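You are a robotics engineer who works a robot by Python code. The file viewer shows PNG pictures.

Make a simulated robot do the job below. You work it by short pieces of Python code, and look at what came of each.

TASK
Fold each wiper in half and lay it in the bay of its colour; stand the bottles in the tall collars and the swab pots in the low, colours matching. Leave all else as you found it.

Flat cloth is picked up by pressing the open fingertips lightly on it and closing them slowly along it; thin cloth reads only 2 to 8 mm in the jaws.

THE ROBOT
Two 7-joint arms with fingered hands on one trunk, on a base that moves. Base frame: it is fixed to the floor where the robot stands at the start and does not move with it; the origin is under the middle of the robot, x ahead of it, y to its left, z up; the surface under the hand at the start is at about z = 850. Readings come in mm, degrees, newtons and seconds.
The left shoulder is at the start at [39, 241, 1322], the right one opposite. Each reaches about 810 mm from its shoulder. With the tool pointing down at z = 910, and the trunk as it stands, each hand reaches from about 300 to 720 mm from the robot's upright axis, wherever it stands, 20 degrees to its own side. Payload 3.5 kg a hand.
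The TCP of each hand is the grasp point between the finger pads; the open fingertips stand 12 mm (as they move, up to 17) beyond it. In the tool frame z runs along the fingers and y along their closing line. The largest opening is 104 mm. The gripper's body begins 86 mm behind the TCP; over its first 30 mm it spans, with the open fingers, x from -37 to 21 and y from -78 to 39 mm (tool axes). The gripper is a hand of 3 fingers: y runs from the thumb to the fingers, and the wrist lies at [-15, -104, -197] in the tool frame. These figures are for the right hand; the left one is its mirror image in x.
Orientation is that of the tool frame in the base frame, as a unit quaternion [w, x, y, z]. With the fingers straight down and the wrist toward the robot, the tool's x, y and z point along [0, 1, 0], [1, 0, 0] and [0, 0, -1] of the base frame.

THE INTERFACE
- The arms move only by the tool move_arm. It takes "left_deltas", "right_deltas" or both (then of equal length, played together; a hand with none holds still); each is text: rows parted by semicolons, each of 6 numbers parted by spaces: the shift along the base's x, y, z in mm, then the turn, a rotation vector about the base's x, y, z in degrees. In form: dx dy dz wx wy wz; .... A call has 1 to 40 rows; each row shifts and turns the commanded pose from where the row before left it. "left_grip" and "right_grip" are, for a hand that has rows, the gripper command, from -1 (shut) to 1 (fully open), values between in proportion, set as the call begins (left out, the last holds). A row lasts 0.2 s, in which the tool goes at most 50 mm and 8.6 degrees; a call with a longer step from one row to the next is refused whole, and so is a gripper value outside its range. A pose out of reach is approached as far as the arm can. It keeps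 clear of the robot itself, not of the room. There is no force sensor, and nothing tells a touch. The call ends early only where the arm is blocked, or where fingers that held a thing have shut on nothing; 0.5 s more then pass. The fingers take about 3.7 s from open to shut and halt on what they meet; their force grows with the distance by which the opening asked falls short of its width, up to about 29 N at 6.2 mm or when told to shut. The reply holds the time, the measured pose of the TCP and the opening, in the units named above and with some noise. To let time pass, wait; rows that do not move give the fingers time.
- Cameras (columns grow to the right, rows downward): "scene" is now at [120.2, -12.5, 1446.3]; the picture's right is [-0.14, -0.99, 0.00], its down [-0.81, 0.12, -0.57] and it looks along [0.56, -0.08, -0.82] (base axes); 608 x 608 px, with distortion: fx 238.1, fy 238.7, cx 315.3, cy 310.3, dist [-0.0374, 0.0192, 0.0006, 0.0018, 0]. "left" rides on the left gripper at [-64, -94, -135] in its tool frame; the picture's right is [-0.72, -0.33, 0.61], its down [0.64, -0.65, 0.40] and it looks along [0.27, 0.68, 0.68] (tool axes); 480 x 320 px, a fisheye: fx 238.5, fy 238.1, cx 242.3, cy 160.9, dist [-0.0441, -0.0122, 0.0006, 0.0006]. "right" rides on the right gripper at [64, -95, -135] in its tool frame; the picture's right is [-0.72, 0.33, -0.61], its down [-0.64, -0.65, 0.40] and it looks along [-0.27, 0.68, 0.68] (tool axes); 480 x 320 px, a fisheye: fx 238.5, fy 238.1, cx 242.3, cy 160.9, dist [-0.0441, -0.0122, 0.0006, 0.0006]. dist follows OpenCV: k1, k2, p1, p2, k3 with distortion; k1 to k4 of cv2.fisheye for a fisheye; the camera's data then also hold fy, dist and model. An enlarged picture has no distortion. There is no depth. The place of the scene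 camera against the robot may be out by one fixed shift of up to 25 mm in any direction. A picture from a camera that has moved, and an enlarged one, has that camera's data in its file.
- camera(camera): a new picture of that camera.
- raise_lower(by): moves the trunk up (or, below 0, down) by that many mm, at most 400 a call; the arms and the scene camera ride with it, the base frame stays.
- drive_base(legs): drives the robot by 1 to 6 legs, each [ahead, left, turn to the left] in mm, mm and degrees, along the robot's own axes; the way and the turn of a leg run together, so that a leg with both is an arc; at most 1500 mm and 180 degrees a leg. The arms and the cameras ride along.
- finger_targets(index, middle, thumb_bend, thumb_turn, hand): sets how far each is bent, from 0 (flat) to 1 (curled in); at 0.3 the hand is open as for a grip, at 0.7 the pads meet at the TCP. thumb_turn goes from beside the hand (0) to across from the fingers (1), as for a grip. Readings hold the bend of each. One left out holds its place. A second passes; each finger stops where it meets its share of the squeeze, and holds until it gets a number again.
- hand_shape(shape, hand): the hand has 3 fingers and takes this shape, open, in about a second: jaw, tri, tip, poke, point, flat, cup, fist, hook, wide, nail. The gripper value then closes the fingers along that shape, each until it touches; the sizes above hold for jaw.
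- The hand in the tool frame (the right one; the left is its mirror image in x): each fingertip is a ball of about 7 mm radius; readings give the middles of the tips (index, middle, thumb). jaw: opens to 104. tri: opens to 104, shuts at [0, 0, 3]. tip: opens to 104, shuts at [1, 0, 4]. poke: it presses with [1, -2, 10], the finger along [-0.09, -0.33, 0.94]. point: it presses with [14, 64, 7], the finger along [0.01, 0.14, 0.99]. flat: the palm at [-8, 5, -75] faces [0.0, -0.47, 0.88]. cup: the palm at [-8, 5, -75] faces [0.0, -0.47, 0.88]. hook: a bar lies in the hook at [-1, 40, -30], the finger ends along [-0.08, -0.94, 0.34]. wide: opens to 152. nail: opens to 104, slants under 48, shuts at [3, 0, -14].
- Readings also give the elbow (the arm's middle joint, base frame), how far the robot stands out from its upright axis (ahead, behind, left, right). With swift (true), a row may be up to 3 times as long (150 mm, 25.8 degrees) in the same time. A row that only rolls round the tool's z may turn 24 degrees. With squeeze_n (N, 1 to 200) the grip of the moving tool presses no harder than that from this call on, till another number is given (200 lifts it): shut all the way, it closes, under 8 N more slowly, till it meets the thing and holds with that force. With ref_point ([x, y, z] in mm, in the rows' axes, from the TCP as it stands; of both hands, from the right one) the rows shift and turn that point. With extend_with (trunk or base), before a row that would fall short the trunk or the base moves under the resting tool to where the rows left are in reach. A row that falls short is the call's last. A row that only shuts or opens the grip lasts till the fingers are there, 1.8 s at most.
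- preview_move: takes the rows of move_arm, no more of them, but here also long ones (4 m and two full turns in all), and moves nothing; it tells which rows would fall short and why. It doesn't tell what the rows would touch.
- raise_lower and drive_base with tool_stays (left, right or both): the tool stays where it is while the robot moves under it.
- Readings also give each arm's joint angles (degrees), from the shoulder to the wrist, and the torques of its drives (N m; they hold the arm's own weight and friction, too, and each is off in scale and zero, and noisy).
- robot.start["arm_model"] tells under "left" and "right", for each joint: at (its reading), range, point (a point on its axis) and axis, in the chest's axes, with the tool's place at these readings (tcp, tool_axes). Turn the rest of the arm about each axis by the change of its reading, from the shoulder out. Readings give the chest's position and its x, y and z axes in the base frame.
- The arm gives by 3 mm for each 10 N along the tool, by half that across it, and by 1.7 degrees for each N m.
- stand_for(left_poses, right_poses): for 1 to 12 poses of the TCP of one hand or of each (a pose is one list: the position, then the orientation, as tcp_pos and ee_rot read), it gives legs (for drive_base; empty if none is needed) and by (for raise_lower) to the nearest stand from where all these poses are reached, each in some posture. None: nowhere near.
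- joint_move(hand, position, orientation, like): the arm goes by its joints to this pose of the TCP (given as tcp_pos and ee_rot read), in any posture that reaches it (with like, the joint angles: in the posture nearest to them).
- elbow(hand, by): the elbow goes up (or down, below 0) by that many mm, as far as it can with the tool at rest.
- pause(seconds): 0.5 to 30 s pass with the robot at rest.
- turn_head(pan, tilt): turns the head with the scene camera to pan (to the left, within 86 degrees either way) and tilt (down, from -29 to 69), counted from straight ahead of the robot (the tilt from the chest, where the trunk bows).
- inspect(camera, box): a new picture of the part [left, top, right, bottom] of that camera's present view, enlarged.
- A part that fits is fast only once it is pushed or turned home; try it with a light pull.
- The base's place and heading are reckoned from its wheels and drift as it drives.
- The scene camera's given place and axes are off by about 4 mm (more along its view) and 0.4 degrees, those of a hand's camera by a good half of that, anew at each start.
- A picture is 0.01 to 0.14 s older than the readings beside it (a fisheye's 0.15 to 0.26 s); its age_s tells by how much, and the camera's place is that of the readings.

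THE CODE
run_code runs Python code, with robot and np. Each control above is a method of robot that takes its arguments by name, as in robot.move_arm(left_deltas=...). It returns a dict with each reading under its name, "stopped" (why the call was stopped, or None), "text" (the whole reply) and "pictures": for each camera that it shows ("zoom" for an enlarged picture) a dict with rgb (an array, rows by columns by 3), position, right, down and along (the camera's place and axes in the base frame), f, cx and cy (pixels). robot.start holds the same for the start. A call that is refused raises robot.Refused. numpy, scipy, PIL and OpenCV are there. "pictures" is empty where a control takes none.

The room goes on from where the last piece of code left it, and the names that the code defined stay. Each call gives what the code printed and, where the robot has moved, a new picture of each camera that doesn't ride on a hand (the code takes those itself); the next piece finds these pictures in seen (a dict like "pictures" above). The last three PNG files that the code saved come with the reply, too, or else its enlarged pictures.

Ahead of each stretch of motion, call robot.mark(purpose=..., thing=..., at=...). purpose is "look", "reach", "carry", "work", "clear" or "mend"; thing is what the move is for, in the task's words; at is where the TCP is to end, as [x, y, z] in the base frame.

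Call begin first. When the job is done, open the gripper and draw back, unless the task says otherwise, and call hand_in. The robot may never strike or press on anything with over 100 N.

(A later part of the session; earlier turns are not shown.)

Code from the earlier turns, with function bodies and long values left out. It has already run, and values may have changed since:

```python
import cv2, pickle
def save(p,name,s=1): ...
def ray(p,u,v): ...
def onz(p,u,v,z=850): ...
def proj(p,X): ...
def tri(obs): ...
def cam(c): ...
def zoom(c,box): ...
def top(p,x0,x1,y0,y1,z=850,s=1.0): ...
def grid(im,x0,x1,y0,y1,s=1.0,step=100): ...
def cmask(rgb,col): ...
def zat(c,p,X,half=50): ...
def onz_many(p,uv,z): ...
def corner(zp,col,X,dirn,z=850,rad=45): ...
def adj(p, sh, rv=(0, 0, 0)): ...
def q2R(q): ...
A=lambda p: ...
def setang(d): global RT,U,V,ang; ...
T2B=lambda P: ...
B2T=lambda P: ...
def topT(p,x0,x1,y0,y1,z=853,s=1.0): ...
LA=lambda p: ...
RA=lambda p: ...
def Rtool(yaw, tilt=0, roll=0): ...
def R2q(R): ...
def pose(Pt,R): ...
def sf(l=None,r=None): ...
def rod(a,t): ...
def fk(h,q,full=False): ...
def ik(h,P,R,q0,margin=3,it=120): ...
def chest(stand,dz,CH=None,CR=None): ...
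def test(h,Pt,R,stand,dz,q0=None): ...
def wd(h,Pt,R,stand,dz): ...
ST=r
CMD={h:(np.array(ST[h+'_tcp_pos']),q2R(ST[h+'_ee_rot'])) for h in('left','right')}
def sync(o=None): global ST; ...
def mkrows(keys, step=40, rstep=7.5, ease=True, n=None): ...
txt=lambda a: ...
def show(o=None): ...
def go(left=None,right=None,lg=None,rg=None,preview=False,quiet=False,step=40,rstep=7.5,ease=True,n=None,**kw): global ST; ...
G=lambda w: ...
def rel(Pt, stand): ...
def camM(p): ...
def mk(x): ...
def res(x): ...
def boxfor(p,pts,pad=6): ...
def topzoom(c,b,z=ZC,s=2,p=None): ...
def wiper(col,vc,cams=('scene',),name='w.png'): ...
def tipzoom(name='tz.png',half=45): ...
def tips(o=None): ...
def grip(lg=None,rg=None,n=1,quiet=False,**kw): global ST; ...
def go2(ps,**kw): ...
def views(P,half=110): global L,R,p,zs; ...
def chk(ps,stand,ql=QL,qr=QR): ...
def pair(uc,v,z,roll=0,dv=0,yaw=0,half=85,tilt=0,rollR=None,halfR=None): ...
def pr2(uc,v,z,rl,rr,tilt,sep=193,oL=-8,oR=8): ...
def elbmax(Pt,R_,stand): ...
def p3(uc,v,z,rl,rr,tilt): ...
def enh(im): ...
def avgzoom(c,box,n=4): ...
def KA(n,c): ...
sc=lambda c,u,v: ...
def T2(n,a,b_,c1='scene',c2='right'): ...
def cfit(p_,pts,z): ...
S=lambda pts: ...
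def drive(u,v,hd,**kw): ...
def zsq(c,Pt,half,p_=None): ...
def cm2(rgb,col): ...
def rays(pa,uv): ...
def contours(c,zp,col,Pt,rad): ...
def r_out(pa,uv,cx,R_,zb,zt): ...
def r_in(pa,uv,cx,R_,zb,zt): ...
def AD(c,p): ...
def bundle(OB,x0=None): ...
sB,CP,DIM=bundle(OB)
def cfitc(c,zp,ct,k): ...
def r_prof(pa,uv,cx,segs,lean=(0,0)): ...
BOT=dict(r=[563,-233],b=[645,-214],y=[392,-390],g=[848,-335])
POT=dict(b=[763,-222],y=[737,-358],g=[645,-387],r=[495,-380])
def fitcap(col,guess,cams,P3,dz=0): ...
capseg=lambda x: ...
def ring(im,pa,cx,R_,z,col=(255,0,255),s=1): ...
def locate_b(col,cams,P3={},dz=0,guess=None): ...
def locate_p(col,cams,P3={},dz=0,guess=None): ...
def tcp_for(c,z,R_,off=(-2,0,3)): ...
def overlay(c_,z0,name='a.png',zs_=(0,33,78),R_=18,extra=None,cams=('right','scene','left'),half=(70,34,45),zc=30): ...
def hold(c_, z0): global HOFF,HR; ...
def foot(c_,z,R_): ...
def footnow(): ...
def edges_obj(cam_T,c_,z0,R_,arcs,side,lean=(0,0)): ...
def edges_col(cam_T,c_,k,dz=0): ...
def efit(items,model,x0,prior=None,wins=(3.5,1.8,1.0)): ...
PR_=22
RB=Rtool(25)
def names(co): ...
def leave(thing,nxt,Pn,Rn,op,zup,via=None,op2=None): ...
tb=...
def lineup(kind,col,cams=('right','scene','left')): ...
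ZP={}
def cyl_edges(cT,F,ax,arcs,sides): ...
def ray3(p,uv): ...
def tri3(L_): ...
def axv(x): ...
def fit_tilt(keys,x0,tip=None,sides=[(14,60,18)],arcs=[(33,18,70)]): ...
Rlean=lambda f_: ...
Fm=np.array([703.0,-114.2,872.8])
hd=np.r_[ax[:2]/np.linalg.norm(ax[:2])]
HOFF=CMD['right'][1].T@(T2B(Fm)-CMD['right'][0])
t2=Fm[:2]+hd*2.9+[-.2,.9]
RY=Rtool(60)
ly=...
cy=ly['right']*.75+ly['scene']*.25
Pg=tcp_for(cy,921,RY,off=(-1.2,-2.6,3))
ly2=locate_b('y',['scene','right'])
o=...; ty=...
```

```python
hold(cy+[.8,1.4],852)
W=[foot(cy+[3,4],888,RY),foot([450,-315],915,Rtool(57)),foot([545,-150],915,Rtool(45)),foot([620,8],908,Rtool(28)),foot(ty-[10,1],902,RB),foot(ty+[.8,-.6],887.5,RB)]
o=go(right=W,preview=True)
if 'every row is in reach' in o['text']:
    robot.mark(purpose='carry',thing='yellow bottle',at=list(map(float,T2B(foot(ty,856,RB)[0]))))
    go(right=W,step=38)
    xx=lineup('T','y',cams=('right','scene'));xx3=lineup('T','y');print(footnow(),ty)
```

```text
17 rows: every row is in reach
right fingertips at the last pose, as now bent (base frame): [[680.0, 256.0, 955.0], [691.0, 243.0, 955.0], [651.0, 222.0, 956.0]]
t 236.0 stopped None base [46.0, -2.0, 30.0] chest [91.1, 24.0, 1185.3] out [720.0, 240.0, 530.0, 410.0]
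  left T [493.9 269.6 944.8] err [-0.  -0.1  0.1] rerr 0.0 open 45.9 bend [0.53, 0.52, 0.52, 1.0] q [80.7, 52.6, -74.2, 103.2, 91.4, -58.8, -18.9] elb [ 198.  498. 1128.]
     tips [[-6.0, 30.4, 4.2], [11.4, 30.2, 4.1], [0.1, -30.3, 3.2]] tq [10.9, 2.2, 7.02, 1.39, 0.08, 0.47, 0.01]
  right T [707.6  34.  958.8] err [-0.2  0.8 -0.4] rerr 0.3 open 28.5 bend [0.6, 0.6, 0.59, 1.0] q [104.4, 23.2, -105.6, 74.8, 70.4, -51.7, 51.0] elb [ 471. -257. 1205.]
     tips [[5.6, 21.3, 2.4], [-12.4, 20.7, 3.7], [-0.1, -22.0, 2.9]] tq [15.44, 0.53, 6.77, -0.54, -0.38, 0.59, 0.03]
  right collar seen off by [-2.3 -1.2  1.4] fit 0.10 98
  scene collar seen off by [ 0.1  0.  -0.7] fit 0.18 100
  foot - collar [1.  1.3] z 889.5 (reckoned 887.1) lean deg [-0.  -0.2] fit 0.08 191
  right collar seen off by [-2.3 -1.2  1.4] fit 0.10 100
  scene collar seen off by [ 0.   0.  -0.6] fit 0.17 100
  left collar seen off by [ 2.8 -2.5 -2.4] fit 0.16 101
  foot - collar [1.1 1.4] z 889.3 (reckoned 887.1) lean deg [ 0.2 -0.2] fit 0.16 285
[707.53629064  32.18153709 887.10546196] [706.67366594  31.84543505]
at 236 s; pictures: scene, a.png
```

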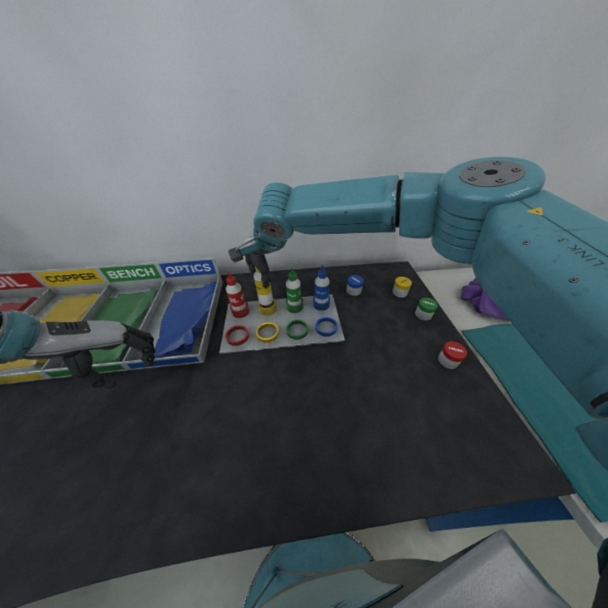

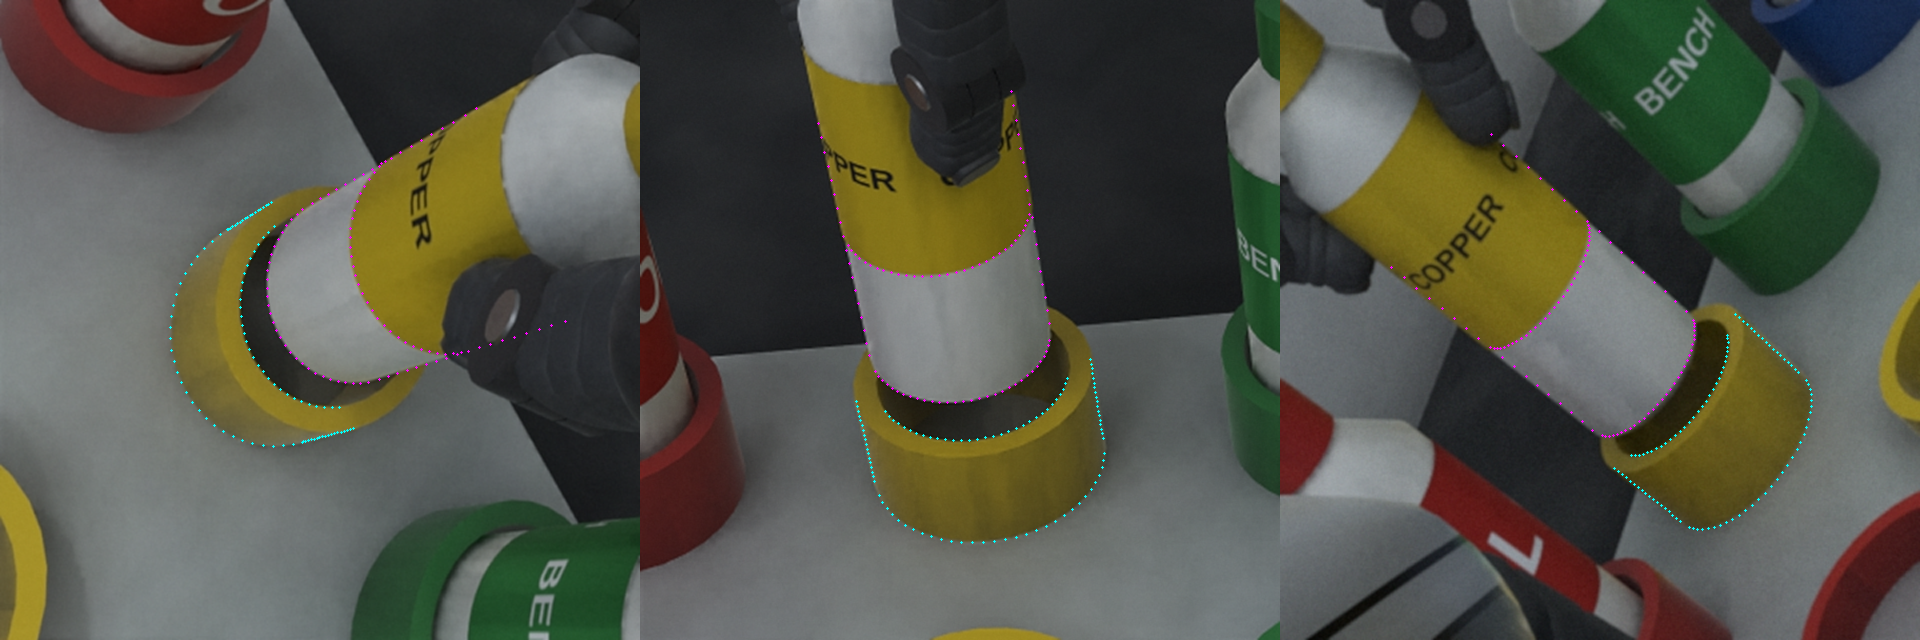

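```python
xx2=lineup('T','y',cams=('scene','left'))
def zerr(): return ST['right_tcp_pos'][2]-CMD['right'][0][2]
def sink(t2,R_,zrim,zseat):
    # zrim: commanded foot height at which the foot meets the rim
    go(right=[foot(t2,zrim+3.5,R_),foot(t2,zrim-3,R_)],step=4,quiet=True)
    e_=zerr();print('in the mouth: give %.1f'%e_,'open',ST['right_opening'],footnow().round(1))
    if e_>1.2 or ST['stopped']: print('CAUGHT?');show();return False
    go(right=[foot(t2,zseat,R_)],step=8);print(footnow().round(1));return True
d=(xx[:2]+xx2[:2]+xx3[:2])/3-ty;print(d)
if np.linalg.norm(xx2[:2]-xx[:2])<1.5:
    t2=ty+[.8,-.6]-d
    sink(t2,RB,887.5-(xx3[2]-881.3),856.6)
    views(list(ty)+[880],70)
```

```text
scene collar seen off by [ 0.2  0.1 -0.7] fit 0.18 100
  left collar seen off by [ 2.8 -2.4 -2.3] fit 0.16 99
  foot - collar [1.  1.4] z 889.1 (reckoned 887.1) lean deg [ 1.  -0.5] fit 0.18 195
[1.03532131 1.37632528]
in the mouth: give 0.0 open 28.9 [706.4  29.9 876.5]
t 238.2 stopped None base [46.0, -2.0, 30.0] chest [90.9, 23.9, 1185.3] out [720.0, 240.0, 540.0, 410.0]
  left T [493.8 269.7 944.9] err [-0.1 -0.1  0.2] rerr 0.0 open 45.9 bend [0.53, 0.52, 0.52, 1.0] q [80.7, 52.6, -74.2, 103.2, 91.4, -58.8, -18.9] elb [ 198.  498. 1128.]
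     tips [[-6.0, 30.4, 4.2], [11.4, 30.2, 4.1], [0.1, -30.3, 3.2]] tq [11.08, 2.28, 7.12, 1.59, 0.12, 0.45, -0.01]
  right T [706.7  31.8 929.3] err [-0.2 -0.   1. ] rerr 0.3 open 28.9 bend [0.6, 0.6, 0.59, 1.0] q [101.2, 23.2, -106.3, 74.5, 67.0, -49.4, 52.9] elb [ 472. -257. 1189.]
     tips [[5.6, 21.3, 2.4], [-12.4, 20.7, 3.7], [-0.1, -22.0, 2.9]] tq [14.99, 0.1, 6.48, -0.58, -0.34, 0.29, 0.0]
[706.6  30.  857.6]
at 238 s; pictures: scene, a.png, LR.png, sz.png
```

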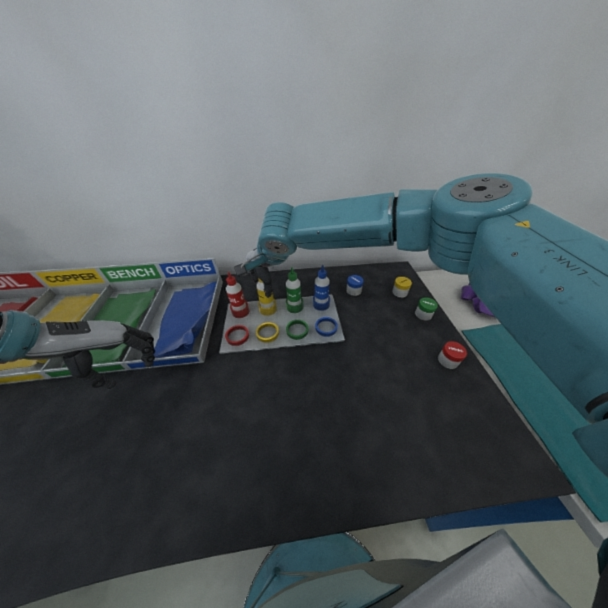

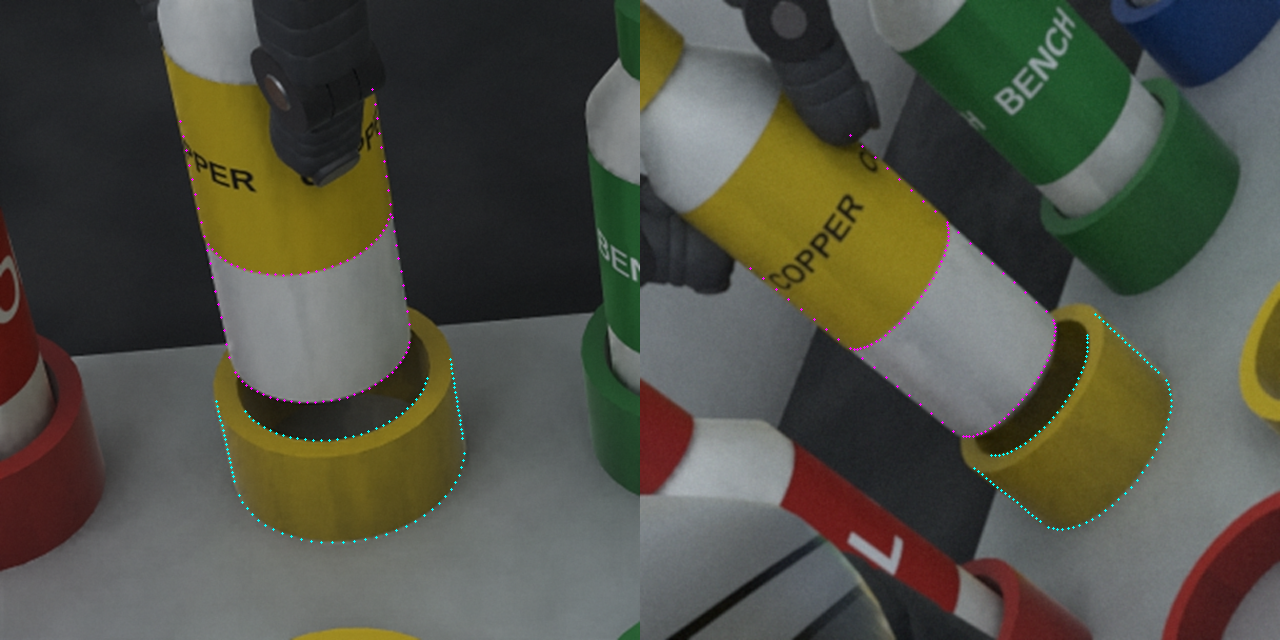

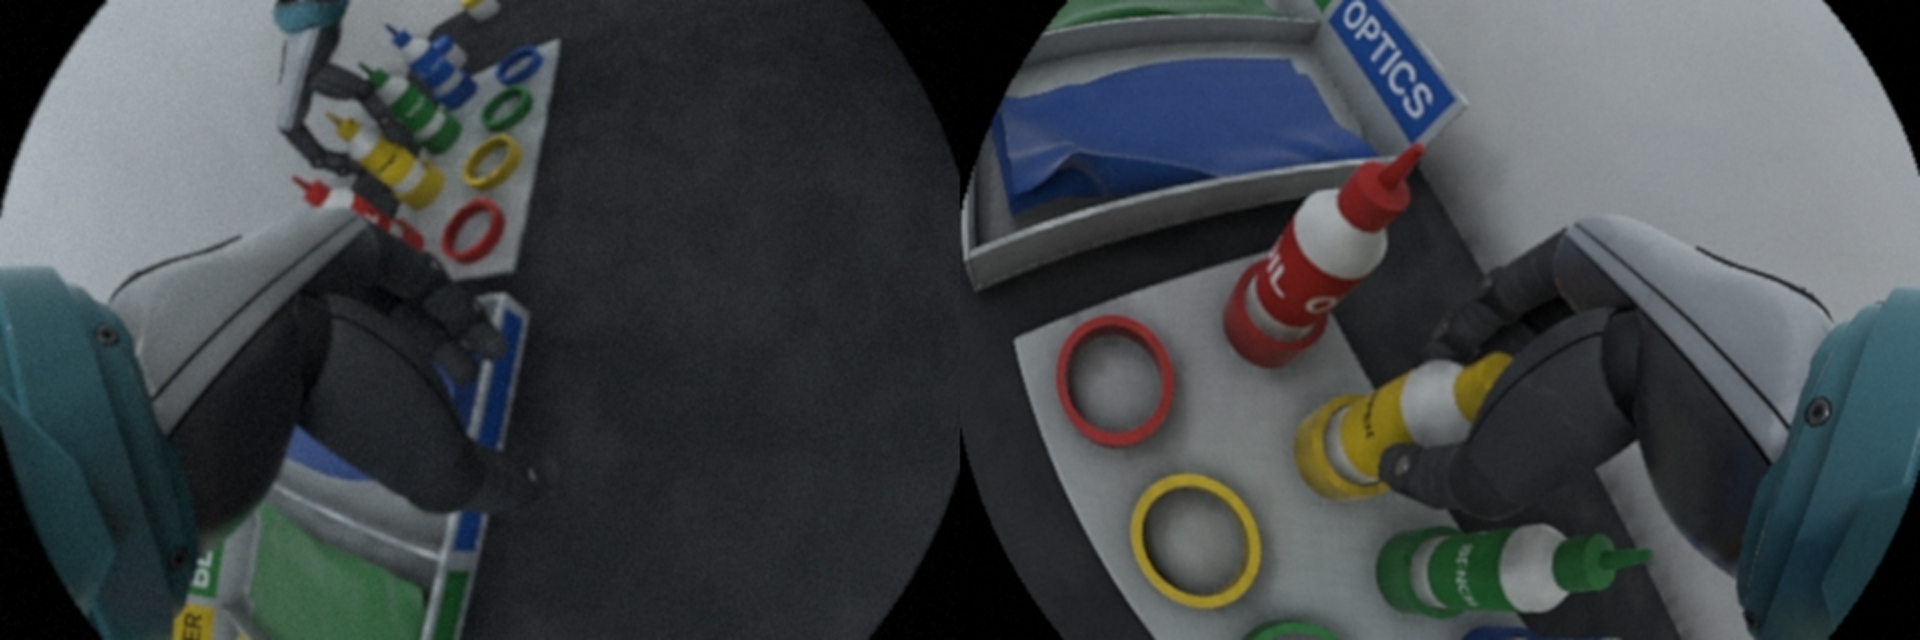

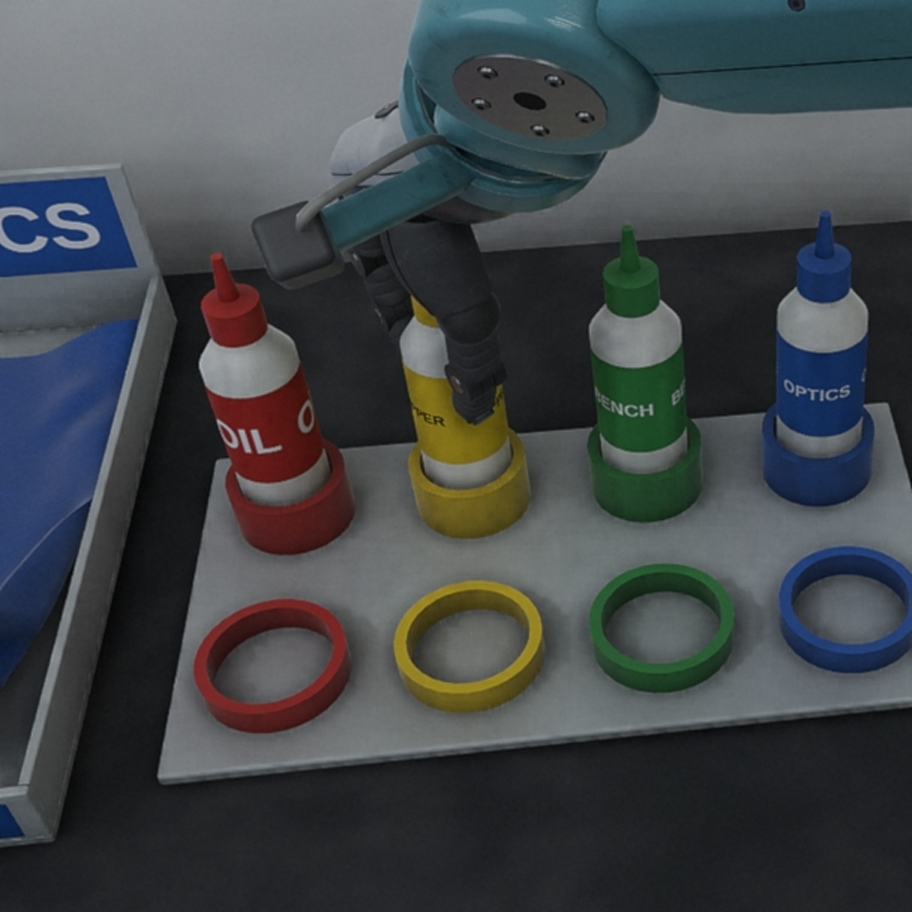

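```python
RP=Rtool(45);OFFP=(-1.5,-2.4,3)
if leave('yellow bottle','blue swab pot',tcp_for(POT['b'],925,RP,off=OFFP),RP,52,1010,via=[([722,-100,1017],Rtool(35)),([747,-205,1000],RP)],op2=68):
    lp=locate_p('b',['right','scene'])
    views(list(POT['b'])+[900],100)
```

```text
12 rows: every row is in reach
right fingertips at the last pose, as now bent (base frame): [[791.0, 27.0, 925.0], [806.0, 18.0, 924.0], [776.0, -14.0, 925.0]]
t 243.1 stopped None base [46.0, -2.0, 30.0] chest [90.9, 23.8, 1185.9] out [710.0, 240.0, 530.0, 520.0]
  left T [493.9 269.6 944.9] err [-0.  -0.1  0.2] rerr 0.0 open 45.9 bend [0.53, 0.52, 0.52, 1.0] q [80.7, 52.6, -74.2, 103.1, 91.4, -58.7, -18.9] elb [ 198.  498. 1128.]
     tips [[-6.0, 30.4, 4.2], [11.4, 30.2, 4.1], [0.1, -30.3, 3.2]] tq [11.19, 2.11, 6.82, 1.53, 0.08, 0.44, -0.05]
  right T [ 754.  -222.4  928.3] err [-0.4 -0.3  0.3] rerr 0.1 open 67.0 bend [0.44, 0.44, 0.44, 0.99] q [92.4, 50.4, -91.6, 60.4, 106.6, -49.2, -28.6] elb [ 427. -392. 1160.]
     tips [[6.1, 41.0, 5.1], [-10.6, 40.6, 3.1], [0.1, -41.7, 3.2]] tq [14.06, 0.57, 6.1, 0.48, 0.26, 0.59, 0.05]
 pot b right [ 752.9 -225.9] 0.23
 pot b scene [ 754.5 -225. ] 0.1
at 243 s; pictures: scene, LR.png, sz.png
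```

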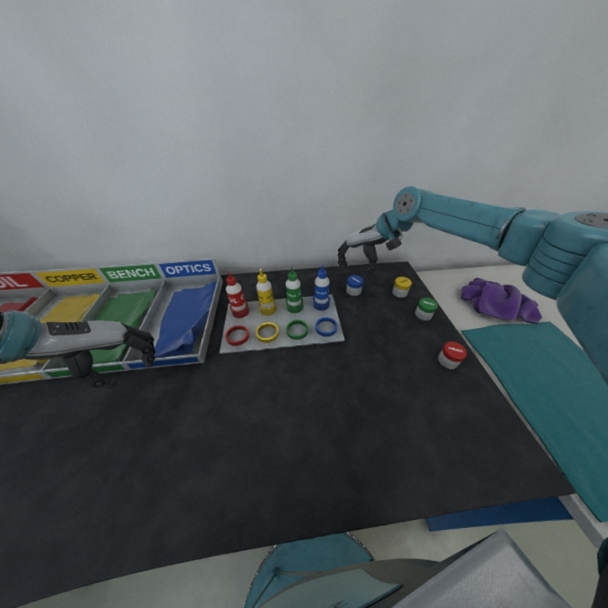

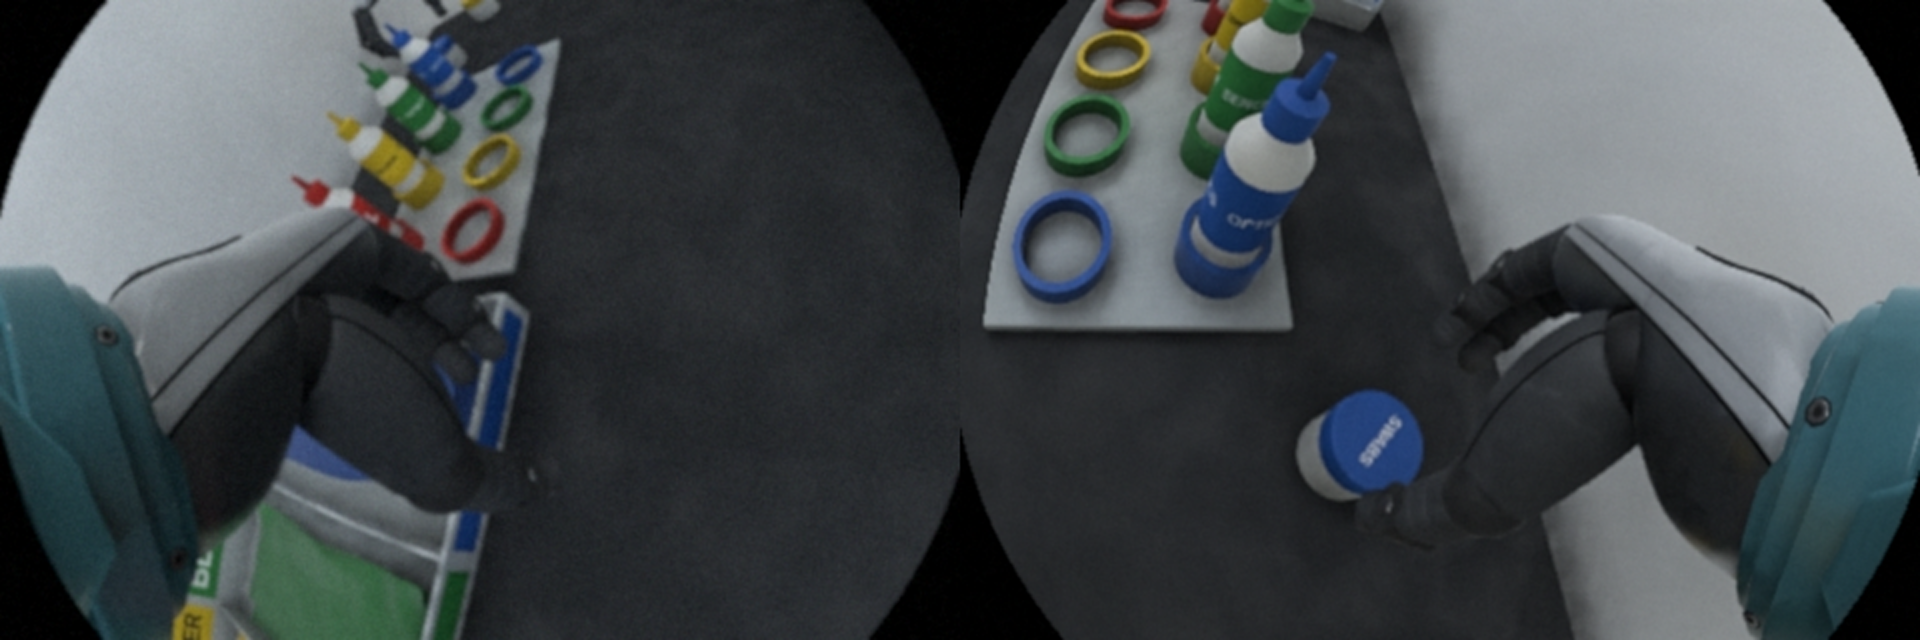

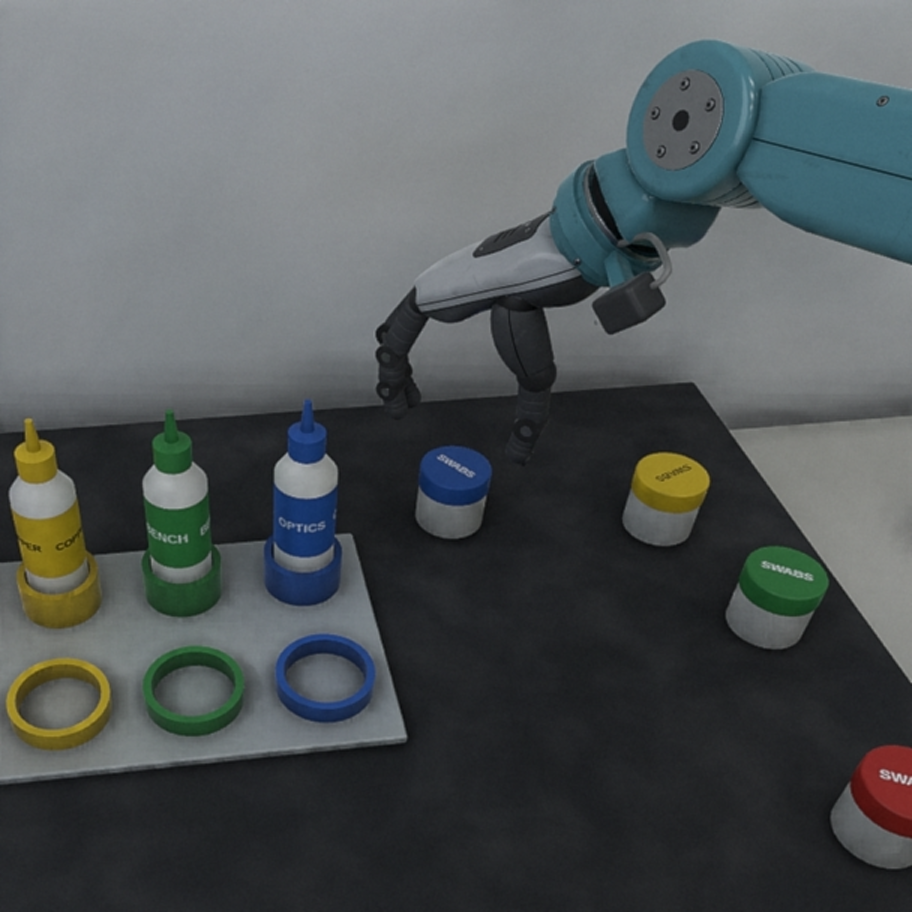

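```python
def pickpot(col,name,R_,lp):
    c_=lp['right']*.6+lp['scene']*.4
    Pg=tcp_for(c_,877,R_,off=(-1.4,-1.8,3))
    robot.mark(purpose='reach',thing=name,at=list(map(float,T2B(Pg))))
    o=go(right=[(Pg,R_)],step=22,quiet=True)
    if o['stopped']: return None
    o=grip(rg=-1,n=1,squeeze_n=14)
    l2=locate_p(col,['scene','right'])
    if not 32<o['right_opening']<48: return None
    sh=l2['scene']-lp['scene']
    if np.linalg.norm(sh)>4: sh=sh*0
    c_=c_+sh;hold(c_,852);print('HOFF',HOFF.round(1));return c_
cp=pickpot('b','blue swab pot',RP,lp)
views(list(POT['b'])+[880],60)
```

```text
t 246.4 stopped None base [46.0, -2.0, 30.0] chest [91.2, 24.0, 1185.1] out [700.0, 240.0, 530.0, 510.0]
  left T [493.9 269.6 944.8] err [-0.  -0.1  0.1] rerr 0.0 open 45.9 bend [0.53, 0.52, 0.52, 1.0] q [80.8, 52.6, -74.2, 103.2, 91.4, -58.8, -18.9] elb [ 198.  498. 1128.]
     tips [[-6.0, 30.4, 4.2], [11.4, 30.2, 4.1], [0.1, -30.3, 3.2]] tq [11.19, 2.11, 6.93, 1.3, 0.08, 0.37, -0.05]
  right T [ 753.8 -223.7  880.1] err [-0.  -0.4  0.1] rerr 0.1 open 37.0 bend [0.57, 0.58, 0.55, 1.0] q [87.8, 48.6, -93.0, 57.2, 109.5, -44.0, -32.9] elb [ 429. -384. 1140.]
     tips [[6.0, 23.9, 3.8], [-11.4, 23.0, 3.7], [0.3, -28.9, 3.7]] tq [13.46, 1.18, 6.41, 0.1, 0.35, 0.51, -0.01]
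 pot b scene [ 754.9 -224.9] 0.22
 pot b right [ 753.2 -225.6] 0.21
HOFF [-1.3 -1.1 28.1]
at 246 s; pictures: scene, LR.png, sz.png
```

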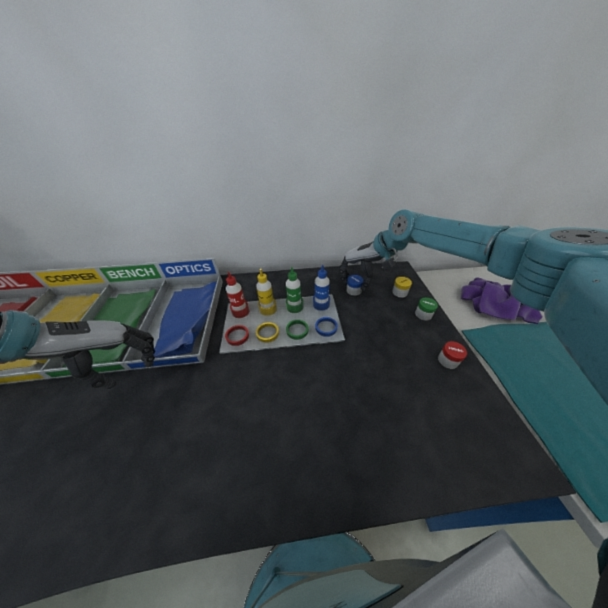

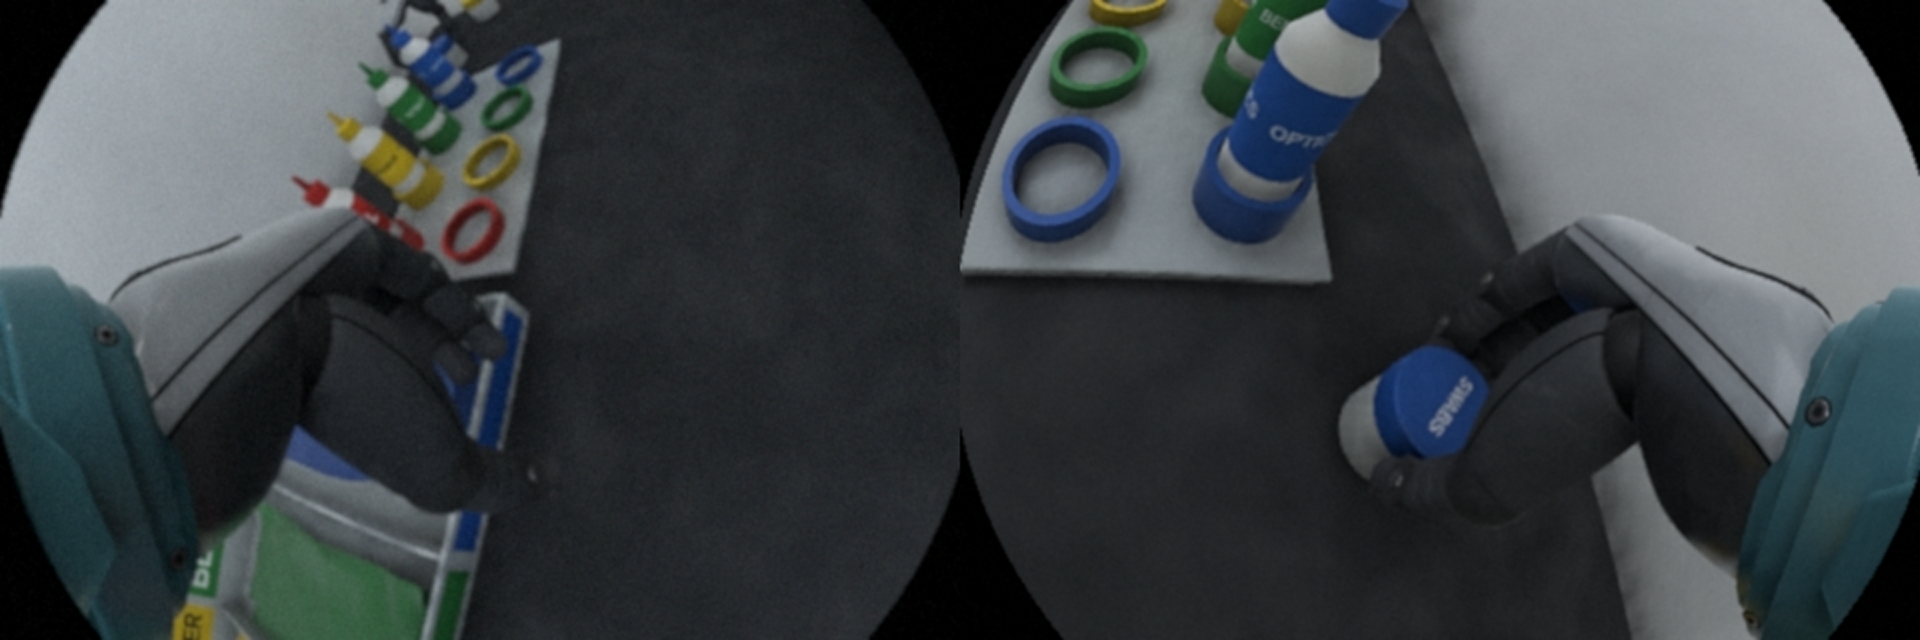

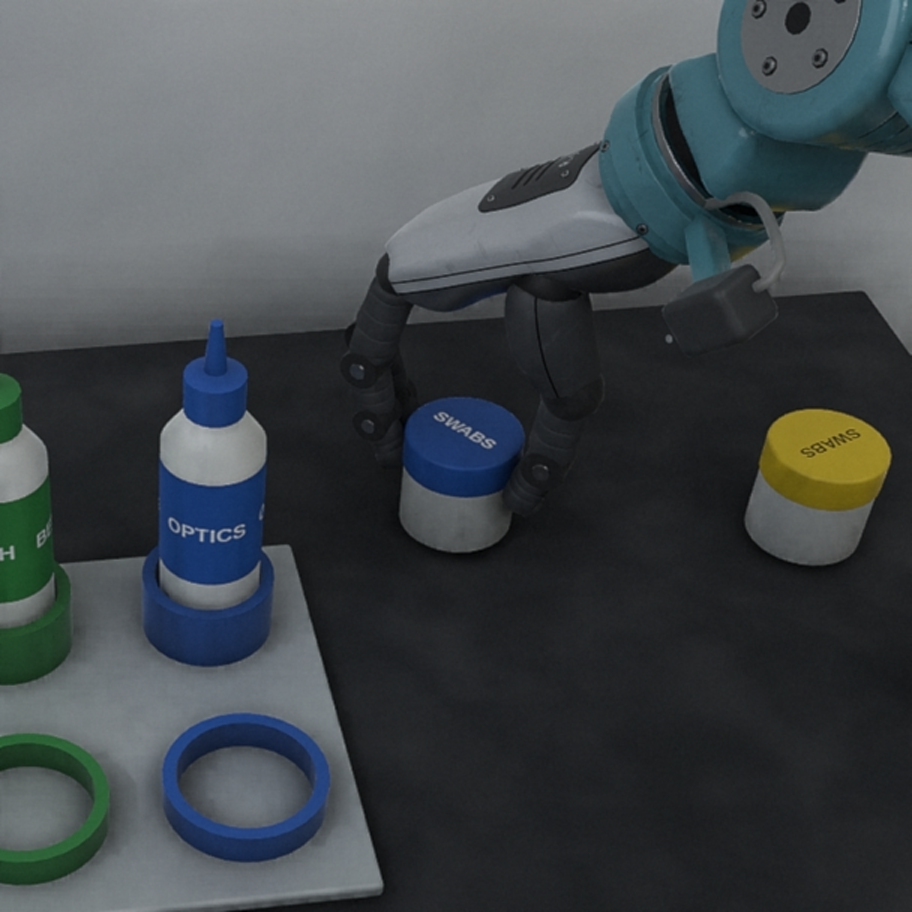

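```python
lb_=CP['L','b']
W=[foot(cp+[-3,-1],876,RP),foot([680,-232],892,RP),foot([615,-185],893,RP),foot(lb_+[-2,-8],888,RP),foot(lb_,875,RP)]
o=go(right=W,preview=True)
if 'every row is in reach' in o['text']:
    robot.mark(purpose='carry',thing='blue swab pot',at=list(map(float,T2B(foot(lb_,857,RP)[0]))))
    go(right=W,step=32)
    xx=lineup('L','b',cams=('right','scene'));xx2=lineup('L','b',cams=('scene','left'));xx3=lineup('L','b');print(footnow(),lb_)
```

```text
8 rows: every row is in reach
right fingertips at the last pose, as now bent (base frame): [[628.0, 94.0, 899.0], [643.0, 85.0, 899.0], [608.0, 45.0, 900.0]]
t 248.6 stopped None base [46.0, -2.0, 30.0] chest [91.2, 23.8, 1185.3] out [600.0, 240.0, 530.0, 550.0]
  left T [493.9 269.5 944.8] err [ 0.  -0.2  0.1] rerr 0.0 open 45.9 bend [0.53, 0.52, 0.52, 1.0] q [80.7, 52.6, -74.2, 103.2, 91.4, -58.8, -18.9] elb [ 198.  498. 1128.]
     tips [[-6.0, 30.4, 4.2], [11.4, 30.2, 4.1], [0.1, -30.3, 3.2]] tq [11.11, 1.65, 7.31, 1.54, 0.06, 0.38, -0.02]
  right T [ 616.2 -112.6  903. ] err [ 0.3  0.4 -0.1] rerr 0.2 open 37.4 bend [0.57, 0.58, 0.55, 1.0] q [95.5, 57.8, -101.9, 106.3, 68.8, -42.3, 26.0] elb [ 405. -423. 1167.]
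     tips [[6.2, 23.9, 3.2], [-11.4, 23.0, 3.7], [0.0, -28.4, 3.6]] tq [10.89, 0.63, 7.76, 0.76, -0.15, 0.7, 0.04]
  right collar seen off by [-0.1 -0.3 -3.3] fit 0.13 90
  scene collar seen off by [ 1.2 -0.3 -1.3] fit 0.08 97
  foot - collar [ 1.3 -0.1] z 875.2 (reckoned 874.9) lean deg [-0.2  1.7] fit 0.11 104
  scene collar seen off by [ 1.1 -0.3 -1.1] fit 0.08 96
  left collar seen off by [ 1.8 -3.6 -1.8] fit 0.13 99
  foot - collar [-2.3  0.9] z 880.3 (reckoned 874.9) lean deg [ 0.4 -0.1] fit 0.26 115
  right collar seen off by [-0.1 -0.2 -3.4] fit 0.12 91
  scene collar seen off by [ 1.1 -0.3 -1.2] fit 0.07 96
  left collar seen off by [ 1.6 -3.3 -1.6] fit 0.09 98
  foot - collar [-1.3 -1. ] z 880.3 (reckoned 874.9) lean deg [-0.6  2.2] fit 0.13 131
[ 616.34086687 -114.25022597  874.8980127 ] [ 616.12695444 -114.58863788]
at 249 s; pictures: scene, a.png
```

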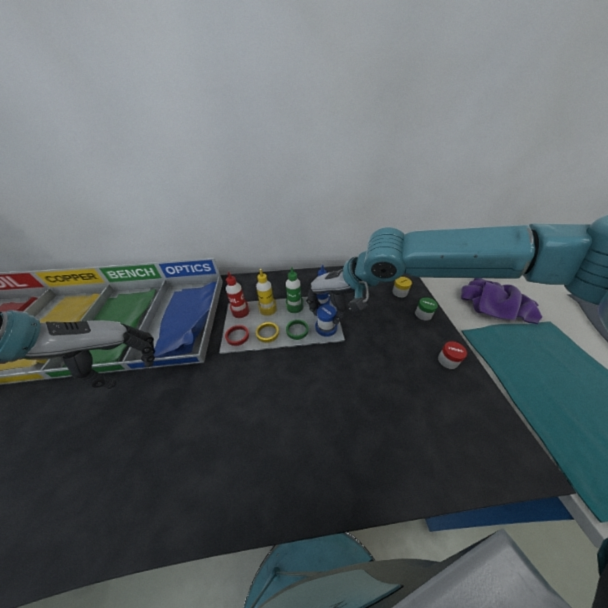

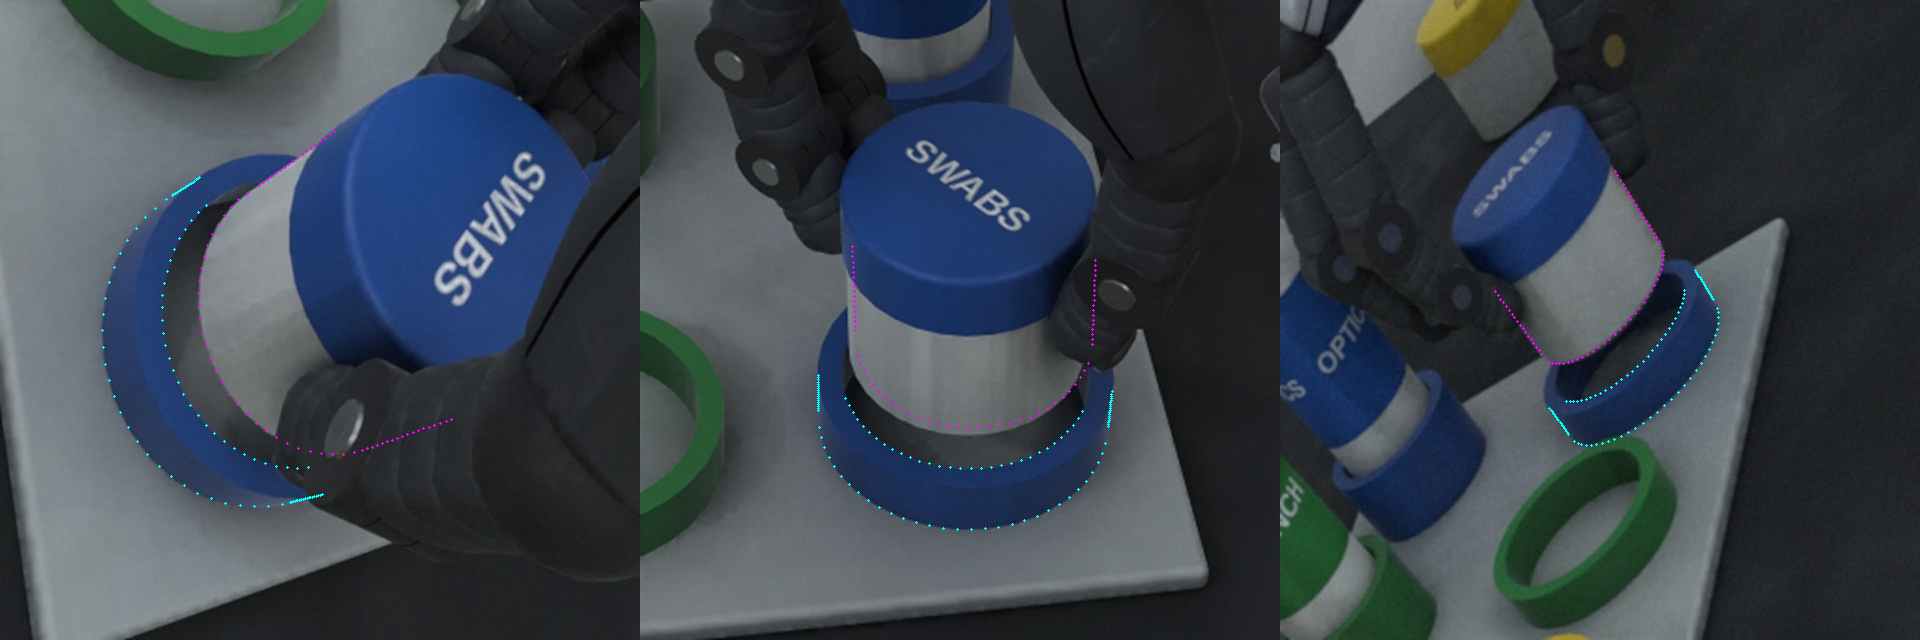

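```python
def pot_edges(cT,x,z0):
    F_=np.r_[x[:2],z0];a_=np.array([x[2],x[3],1.])
    segs=cyl_edges(cT,F_,a_,[(0.3,PR_-.2,78),(27.8,22.85,70)],[(3,25,PR_),(29,39,22.85)])
    a_=a_/np.linalg.norm(a_);w=cT-F_;w=w-a_*(w@a_);e1=w/np.linalg.norm(w);e2=np.cross(a_,e1)
    t=np.radians(np.linspace(95,265,35));segs.append(F_+a_*40.7+22.5*(np.cos(t)[:,None]*e1+np.sin(t)[:,None]*e2))
    return segs
def lineup2(col,cams=('right','scene','left')):
    f0=footnow();tg=CP['L',col];items=[];ims=[];LS=[];Zs=[]
    for c,hf in zip(('right','scene','left'),(55,28,34)):
        if c not in cams: continue
        zp=zsq(c,list(f0[:2])+[f0[2]+10],hf)
        if zp is None: continue
        pa=AD(c,zp);img=cv2.GaussianBlur(zp['rgb'].astype(np.float32),(0,0),1.3)
        x0=np.r_[tg,0]+D0L[c];best=None
        for wins in ((1.8,1.2,1),(3,1.5,1)):
            x,m,n=efit([(pa,img)],lambda cT,x:edges_col(cT,x[:2],'L',x[2]),x0,prior=lambda x:(x-x0)*.25,wins=wins)
            sc_=m*100/max(n,1)+.03*np.linalg.norm(x-x0)
            if best is None or sc_<best[0]: best=(sc_,x,m,n)
        _,x,m,n=best;d=x-[*tg,0];pa=adj(pa,-T2B(d));cT=B2T(pa['position'])
        w=np.r_[tg]-cT[:2];w/=np.linalg.norm(w);lat=np.array([-w[1],w[0]])
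        # free: sideways place, height, sideways lean, lean along the view
        mk_=lambda p:np.r_[f0[:2]+lat*p[0]+w*p[4],lat*p[2]+w*p[3]]
        p,m2,n2=efit([(pa,img)],lambda cT,p:pot_edges(cT,mk_(p),f0[2]+p[1]),[0,2,0,0,0],prior=lambda p:np.r_[p[0]*.05,(p[1]-2)*.05,p[2]*15,p[3]*15,p[4]*.3],wins=(4,2,1.2,1))
        xx_=mk_(p);off=(xx_[:2]-tg)@lat
        print(' ',c,'collar',d.round(1),'%.2f'%m,n,'| side dir',lat.round(2),'offset %.2f'%off,'lean %.1f'%np.degrees(p[2]),'z %.1f along %.1f'%(f0[2]+p[1],p[4]),'fit %.2f'%m2,n2)
        LS.append((lat,off,c))
        s_=640/zp['rgb'].shape[0];im=cv2.resize(zp['rgb'],(640,640),interpolation=cv2.INTER_CUBIC)
        for segs,cl in((pot_edges(cT,xx_,f0[2]+p[1]),(255,0,255)),(edges_col(cT,tg,'L'),(0,255,255))):
            for u,v_ in proj(pa,T2B(np.vstack(segs))): cv2.circle(im,(int(round((u+.5)*s_-.5)),int(round((v_+.5)*s_-.5))),1,cl,-1)
        ims.append(im)
    save(np.hstack(ims),'a.png')
    wt=np.array([.5 if c=='right' else 1 for _,_,c in LS])
    d=np.linalg.lstsq(np.array([l for l,_,_ in LS])*wt[:,None],np.array([o_ for _,o_,_ in LS])*wt,rcond=None)[0]
    print('  foot - collar',d.round(2),'reckoned',(f0[:2]-tg).round(1),'z %.1f'%f0[2]);return d
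D0L={'right':np.array([-.5,-.6,-2.]),'scene':np.array([.8,-.2,-1.]),'left':np.array([2,-3.3,-1.8])}
d=lineup2('b');d2=lineup2('b')
```

```text
right collar [-0.1 -0.3 -3.3] 0.12 90 | side dir [-0.17  0.99] offset -0.82 lean 1.4 z 881.6 along -2.9 fit 0.07 90
  scene collar [ 1.6 -0.4 -1.7] 0.08 96 | side dir [0.22 0.98] offset 0.01 lean 1.5 z 881.6 along -4.9 fit 0.11 119
  left collar [ 2.  -3.9 -1.9] 0.09 98 | side dir [0.88 0.48] offset -1.49 lean 0.4 z 878.9 along -3.4 fit 0.18 98
  foot - collar [-1.55  0.01] reckoned [0.2 0.3] z 874.9
  right collar [-0.2 -0.4 -3.3] 0.12 90 | side dir [-0.17  0.99] offset -0.79 lean 1.4 z 881.6 along -2.9 fit 0.08 89
  scene collar [ 1.6 -0.3 -1.6] 0.07 96 | side dir [0.22 0.98] offset 0.02 lean 1.5 z 881.6 along -4.9 fit 0.12 118
  left collar [ 1.8 -3.5 -1.7] 0.08 98 | side dir [0.88 0.48] offset -1.68 lean 0.6 z 877.7 along -0.8 fit 0.17 96
  foot - collar [-1.78  0.05] reckoned [0.2 0.3] z 874.9
at 249 s; pictures: a.png
```

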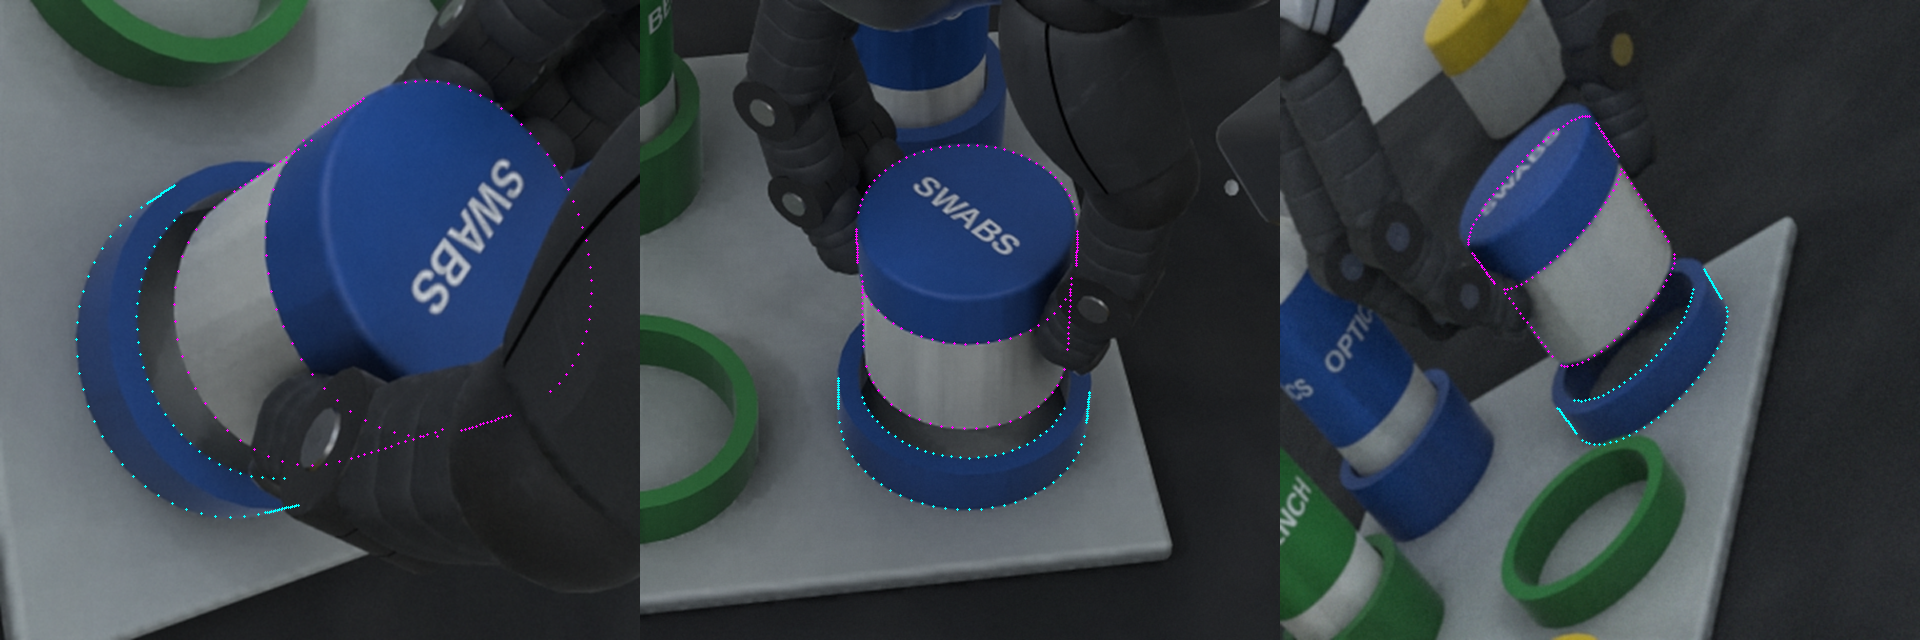

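```python
t2=lb_-np.array([-1.3,-.2])
ok=sink(t2,RP,867,856.8)
d=lineup2('b')
```

```text
in the mouth: give 0.2 open 37.4 [ 616.8 -114.4  864.2]
t 250.4 stopped None base [46.0, -2.0, 30.0] chest [91.0, 23.9, 1185.4] out [600.0, 240.0, 530.0, 550.0]
  left T [493.8 269.7 944.9] err [-0.1 -0.1  0.2] rerr 0.0 open 45.9 bend [0.53, 0.52, 0.52, 1.0] q [80.7, 52.6, -74.2, 103.2, 91.4, -58.8, -18.9] elb [ 198.  498. 1128.]
     tips [[-6.0, 30.4, 4.2], [11.4, 30.2, 4.1], [0.1, -30.3, 3.2]] tq [11.25, 2.23, 7.17, 1.72, 0.13, 0.38, -0.01]
  right T [ 617.2 -112.8  885.4] err [-0.  -0.   0.5] rerr 0.1 open 37.4 bend [0.57, 0.58, 0.55, 1.0] q [93.1, 57.2, -102.2, 105.0, 66.6, -40.3, 26.6] elb [ 405. -422. 1159.]
     tips [[6.2, 23.9, 3.2], [-11.4, 23.0, 3.7], [0.0, -28.4, 3.6]] tq [10.22, 0.01, 6.97, 0.67, -0.01, 0.46, 0.04]
[ 617.4 -114.5  857.3]
  right collar [-0.5 -1.7 -2.7] 0.10 76 | side dir [-0.16  0.99] offset 1.13 lean 0.6 z 859.8 along 2.5 fit 0.11 85
  scene collar [ 1.1 -0.2 -1. ] 0.07 80 | side dir [0.22 0.98] offset 1.03 lean 1.4 z 857.4 along 4.1 fit 0.09 113
  left collar [ 1.9 -3.7 -2. ] 0.07 98 | side dir [0.88 0.48] offset 1.18 lean 0.3 z 863.2 along -3.2 fit 0.10 107
  foot - collar [0.77 0.97] reckoned [1.2 0.1] z 857.3
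at 250 s; pictures: scene, a.png
```

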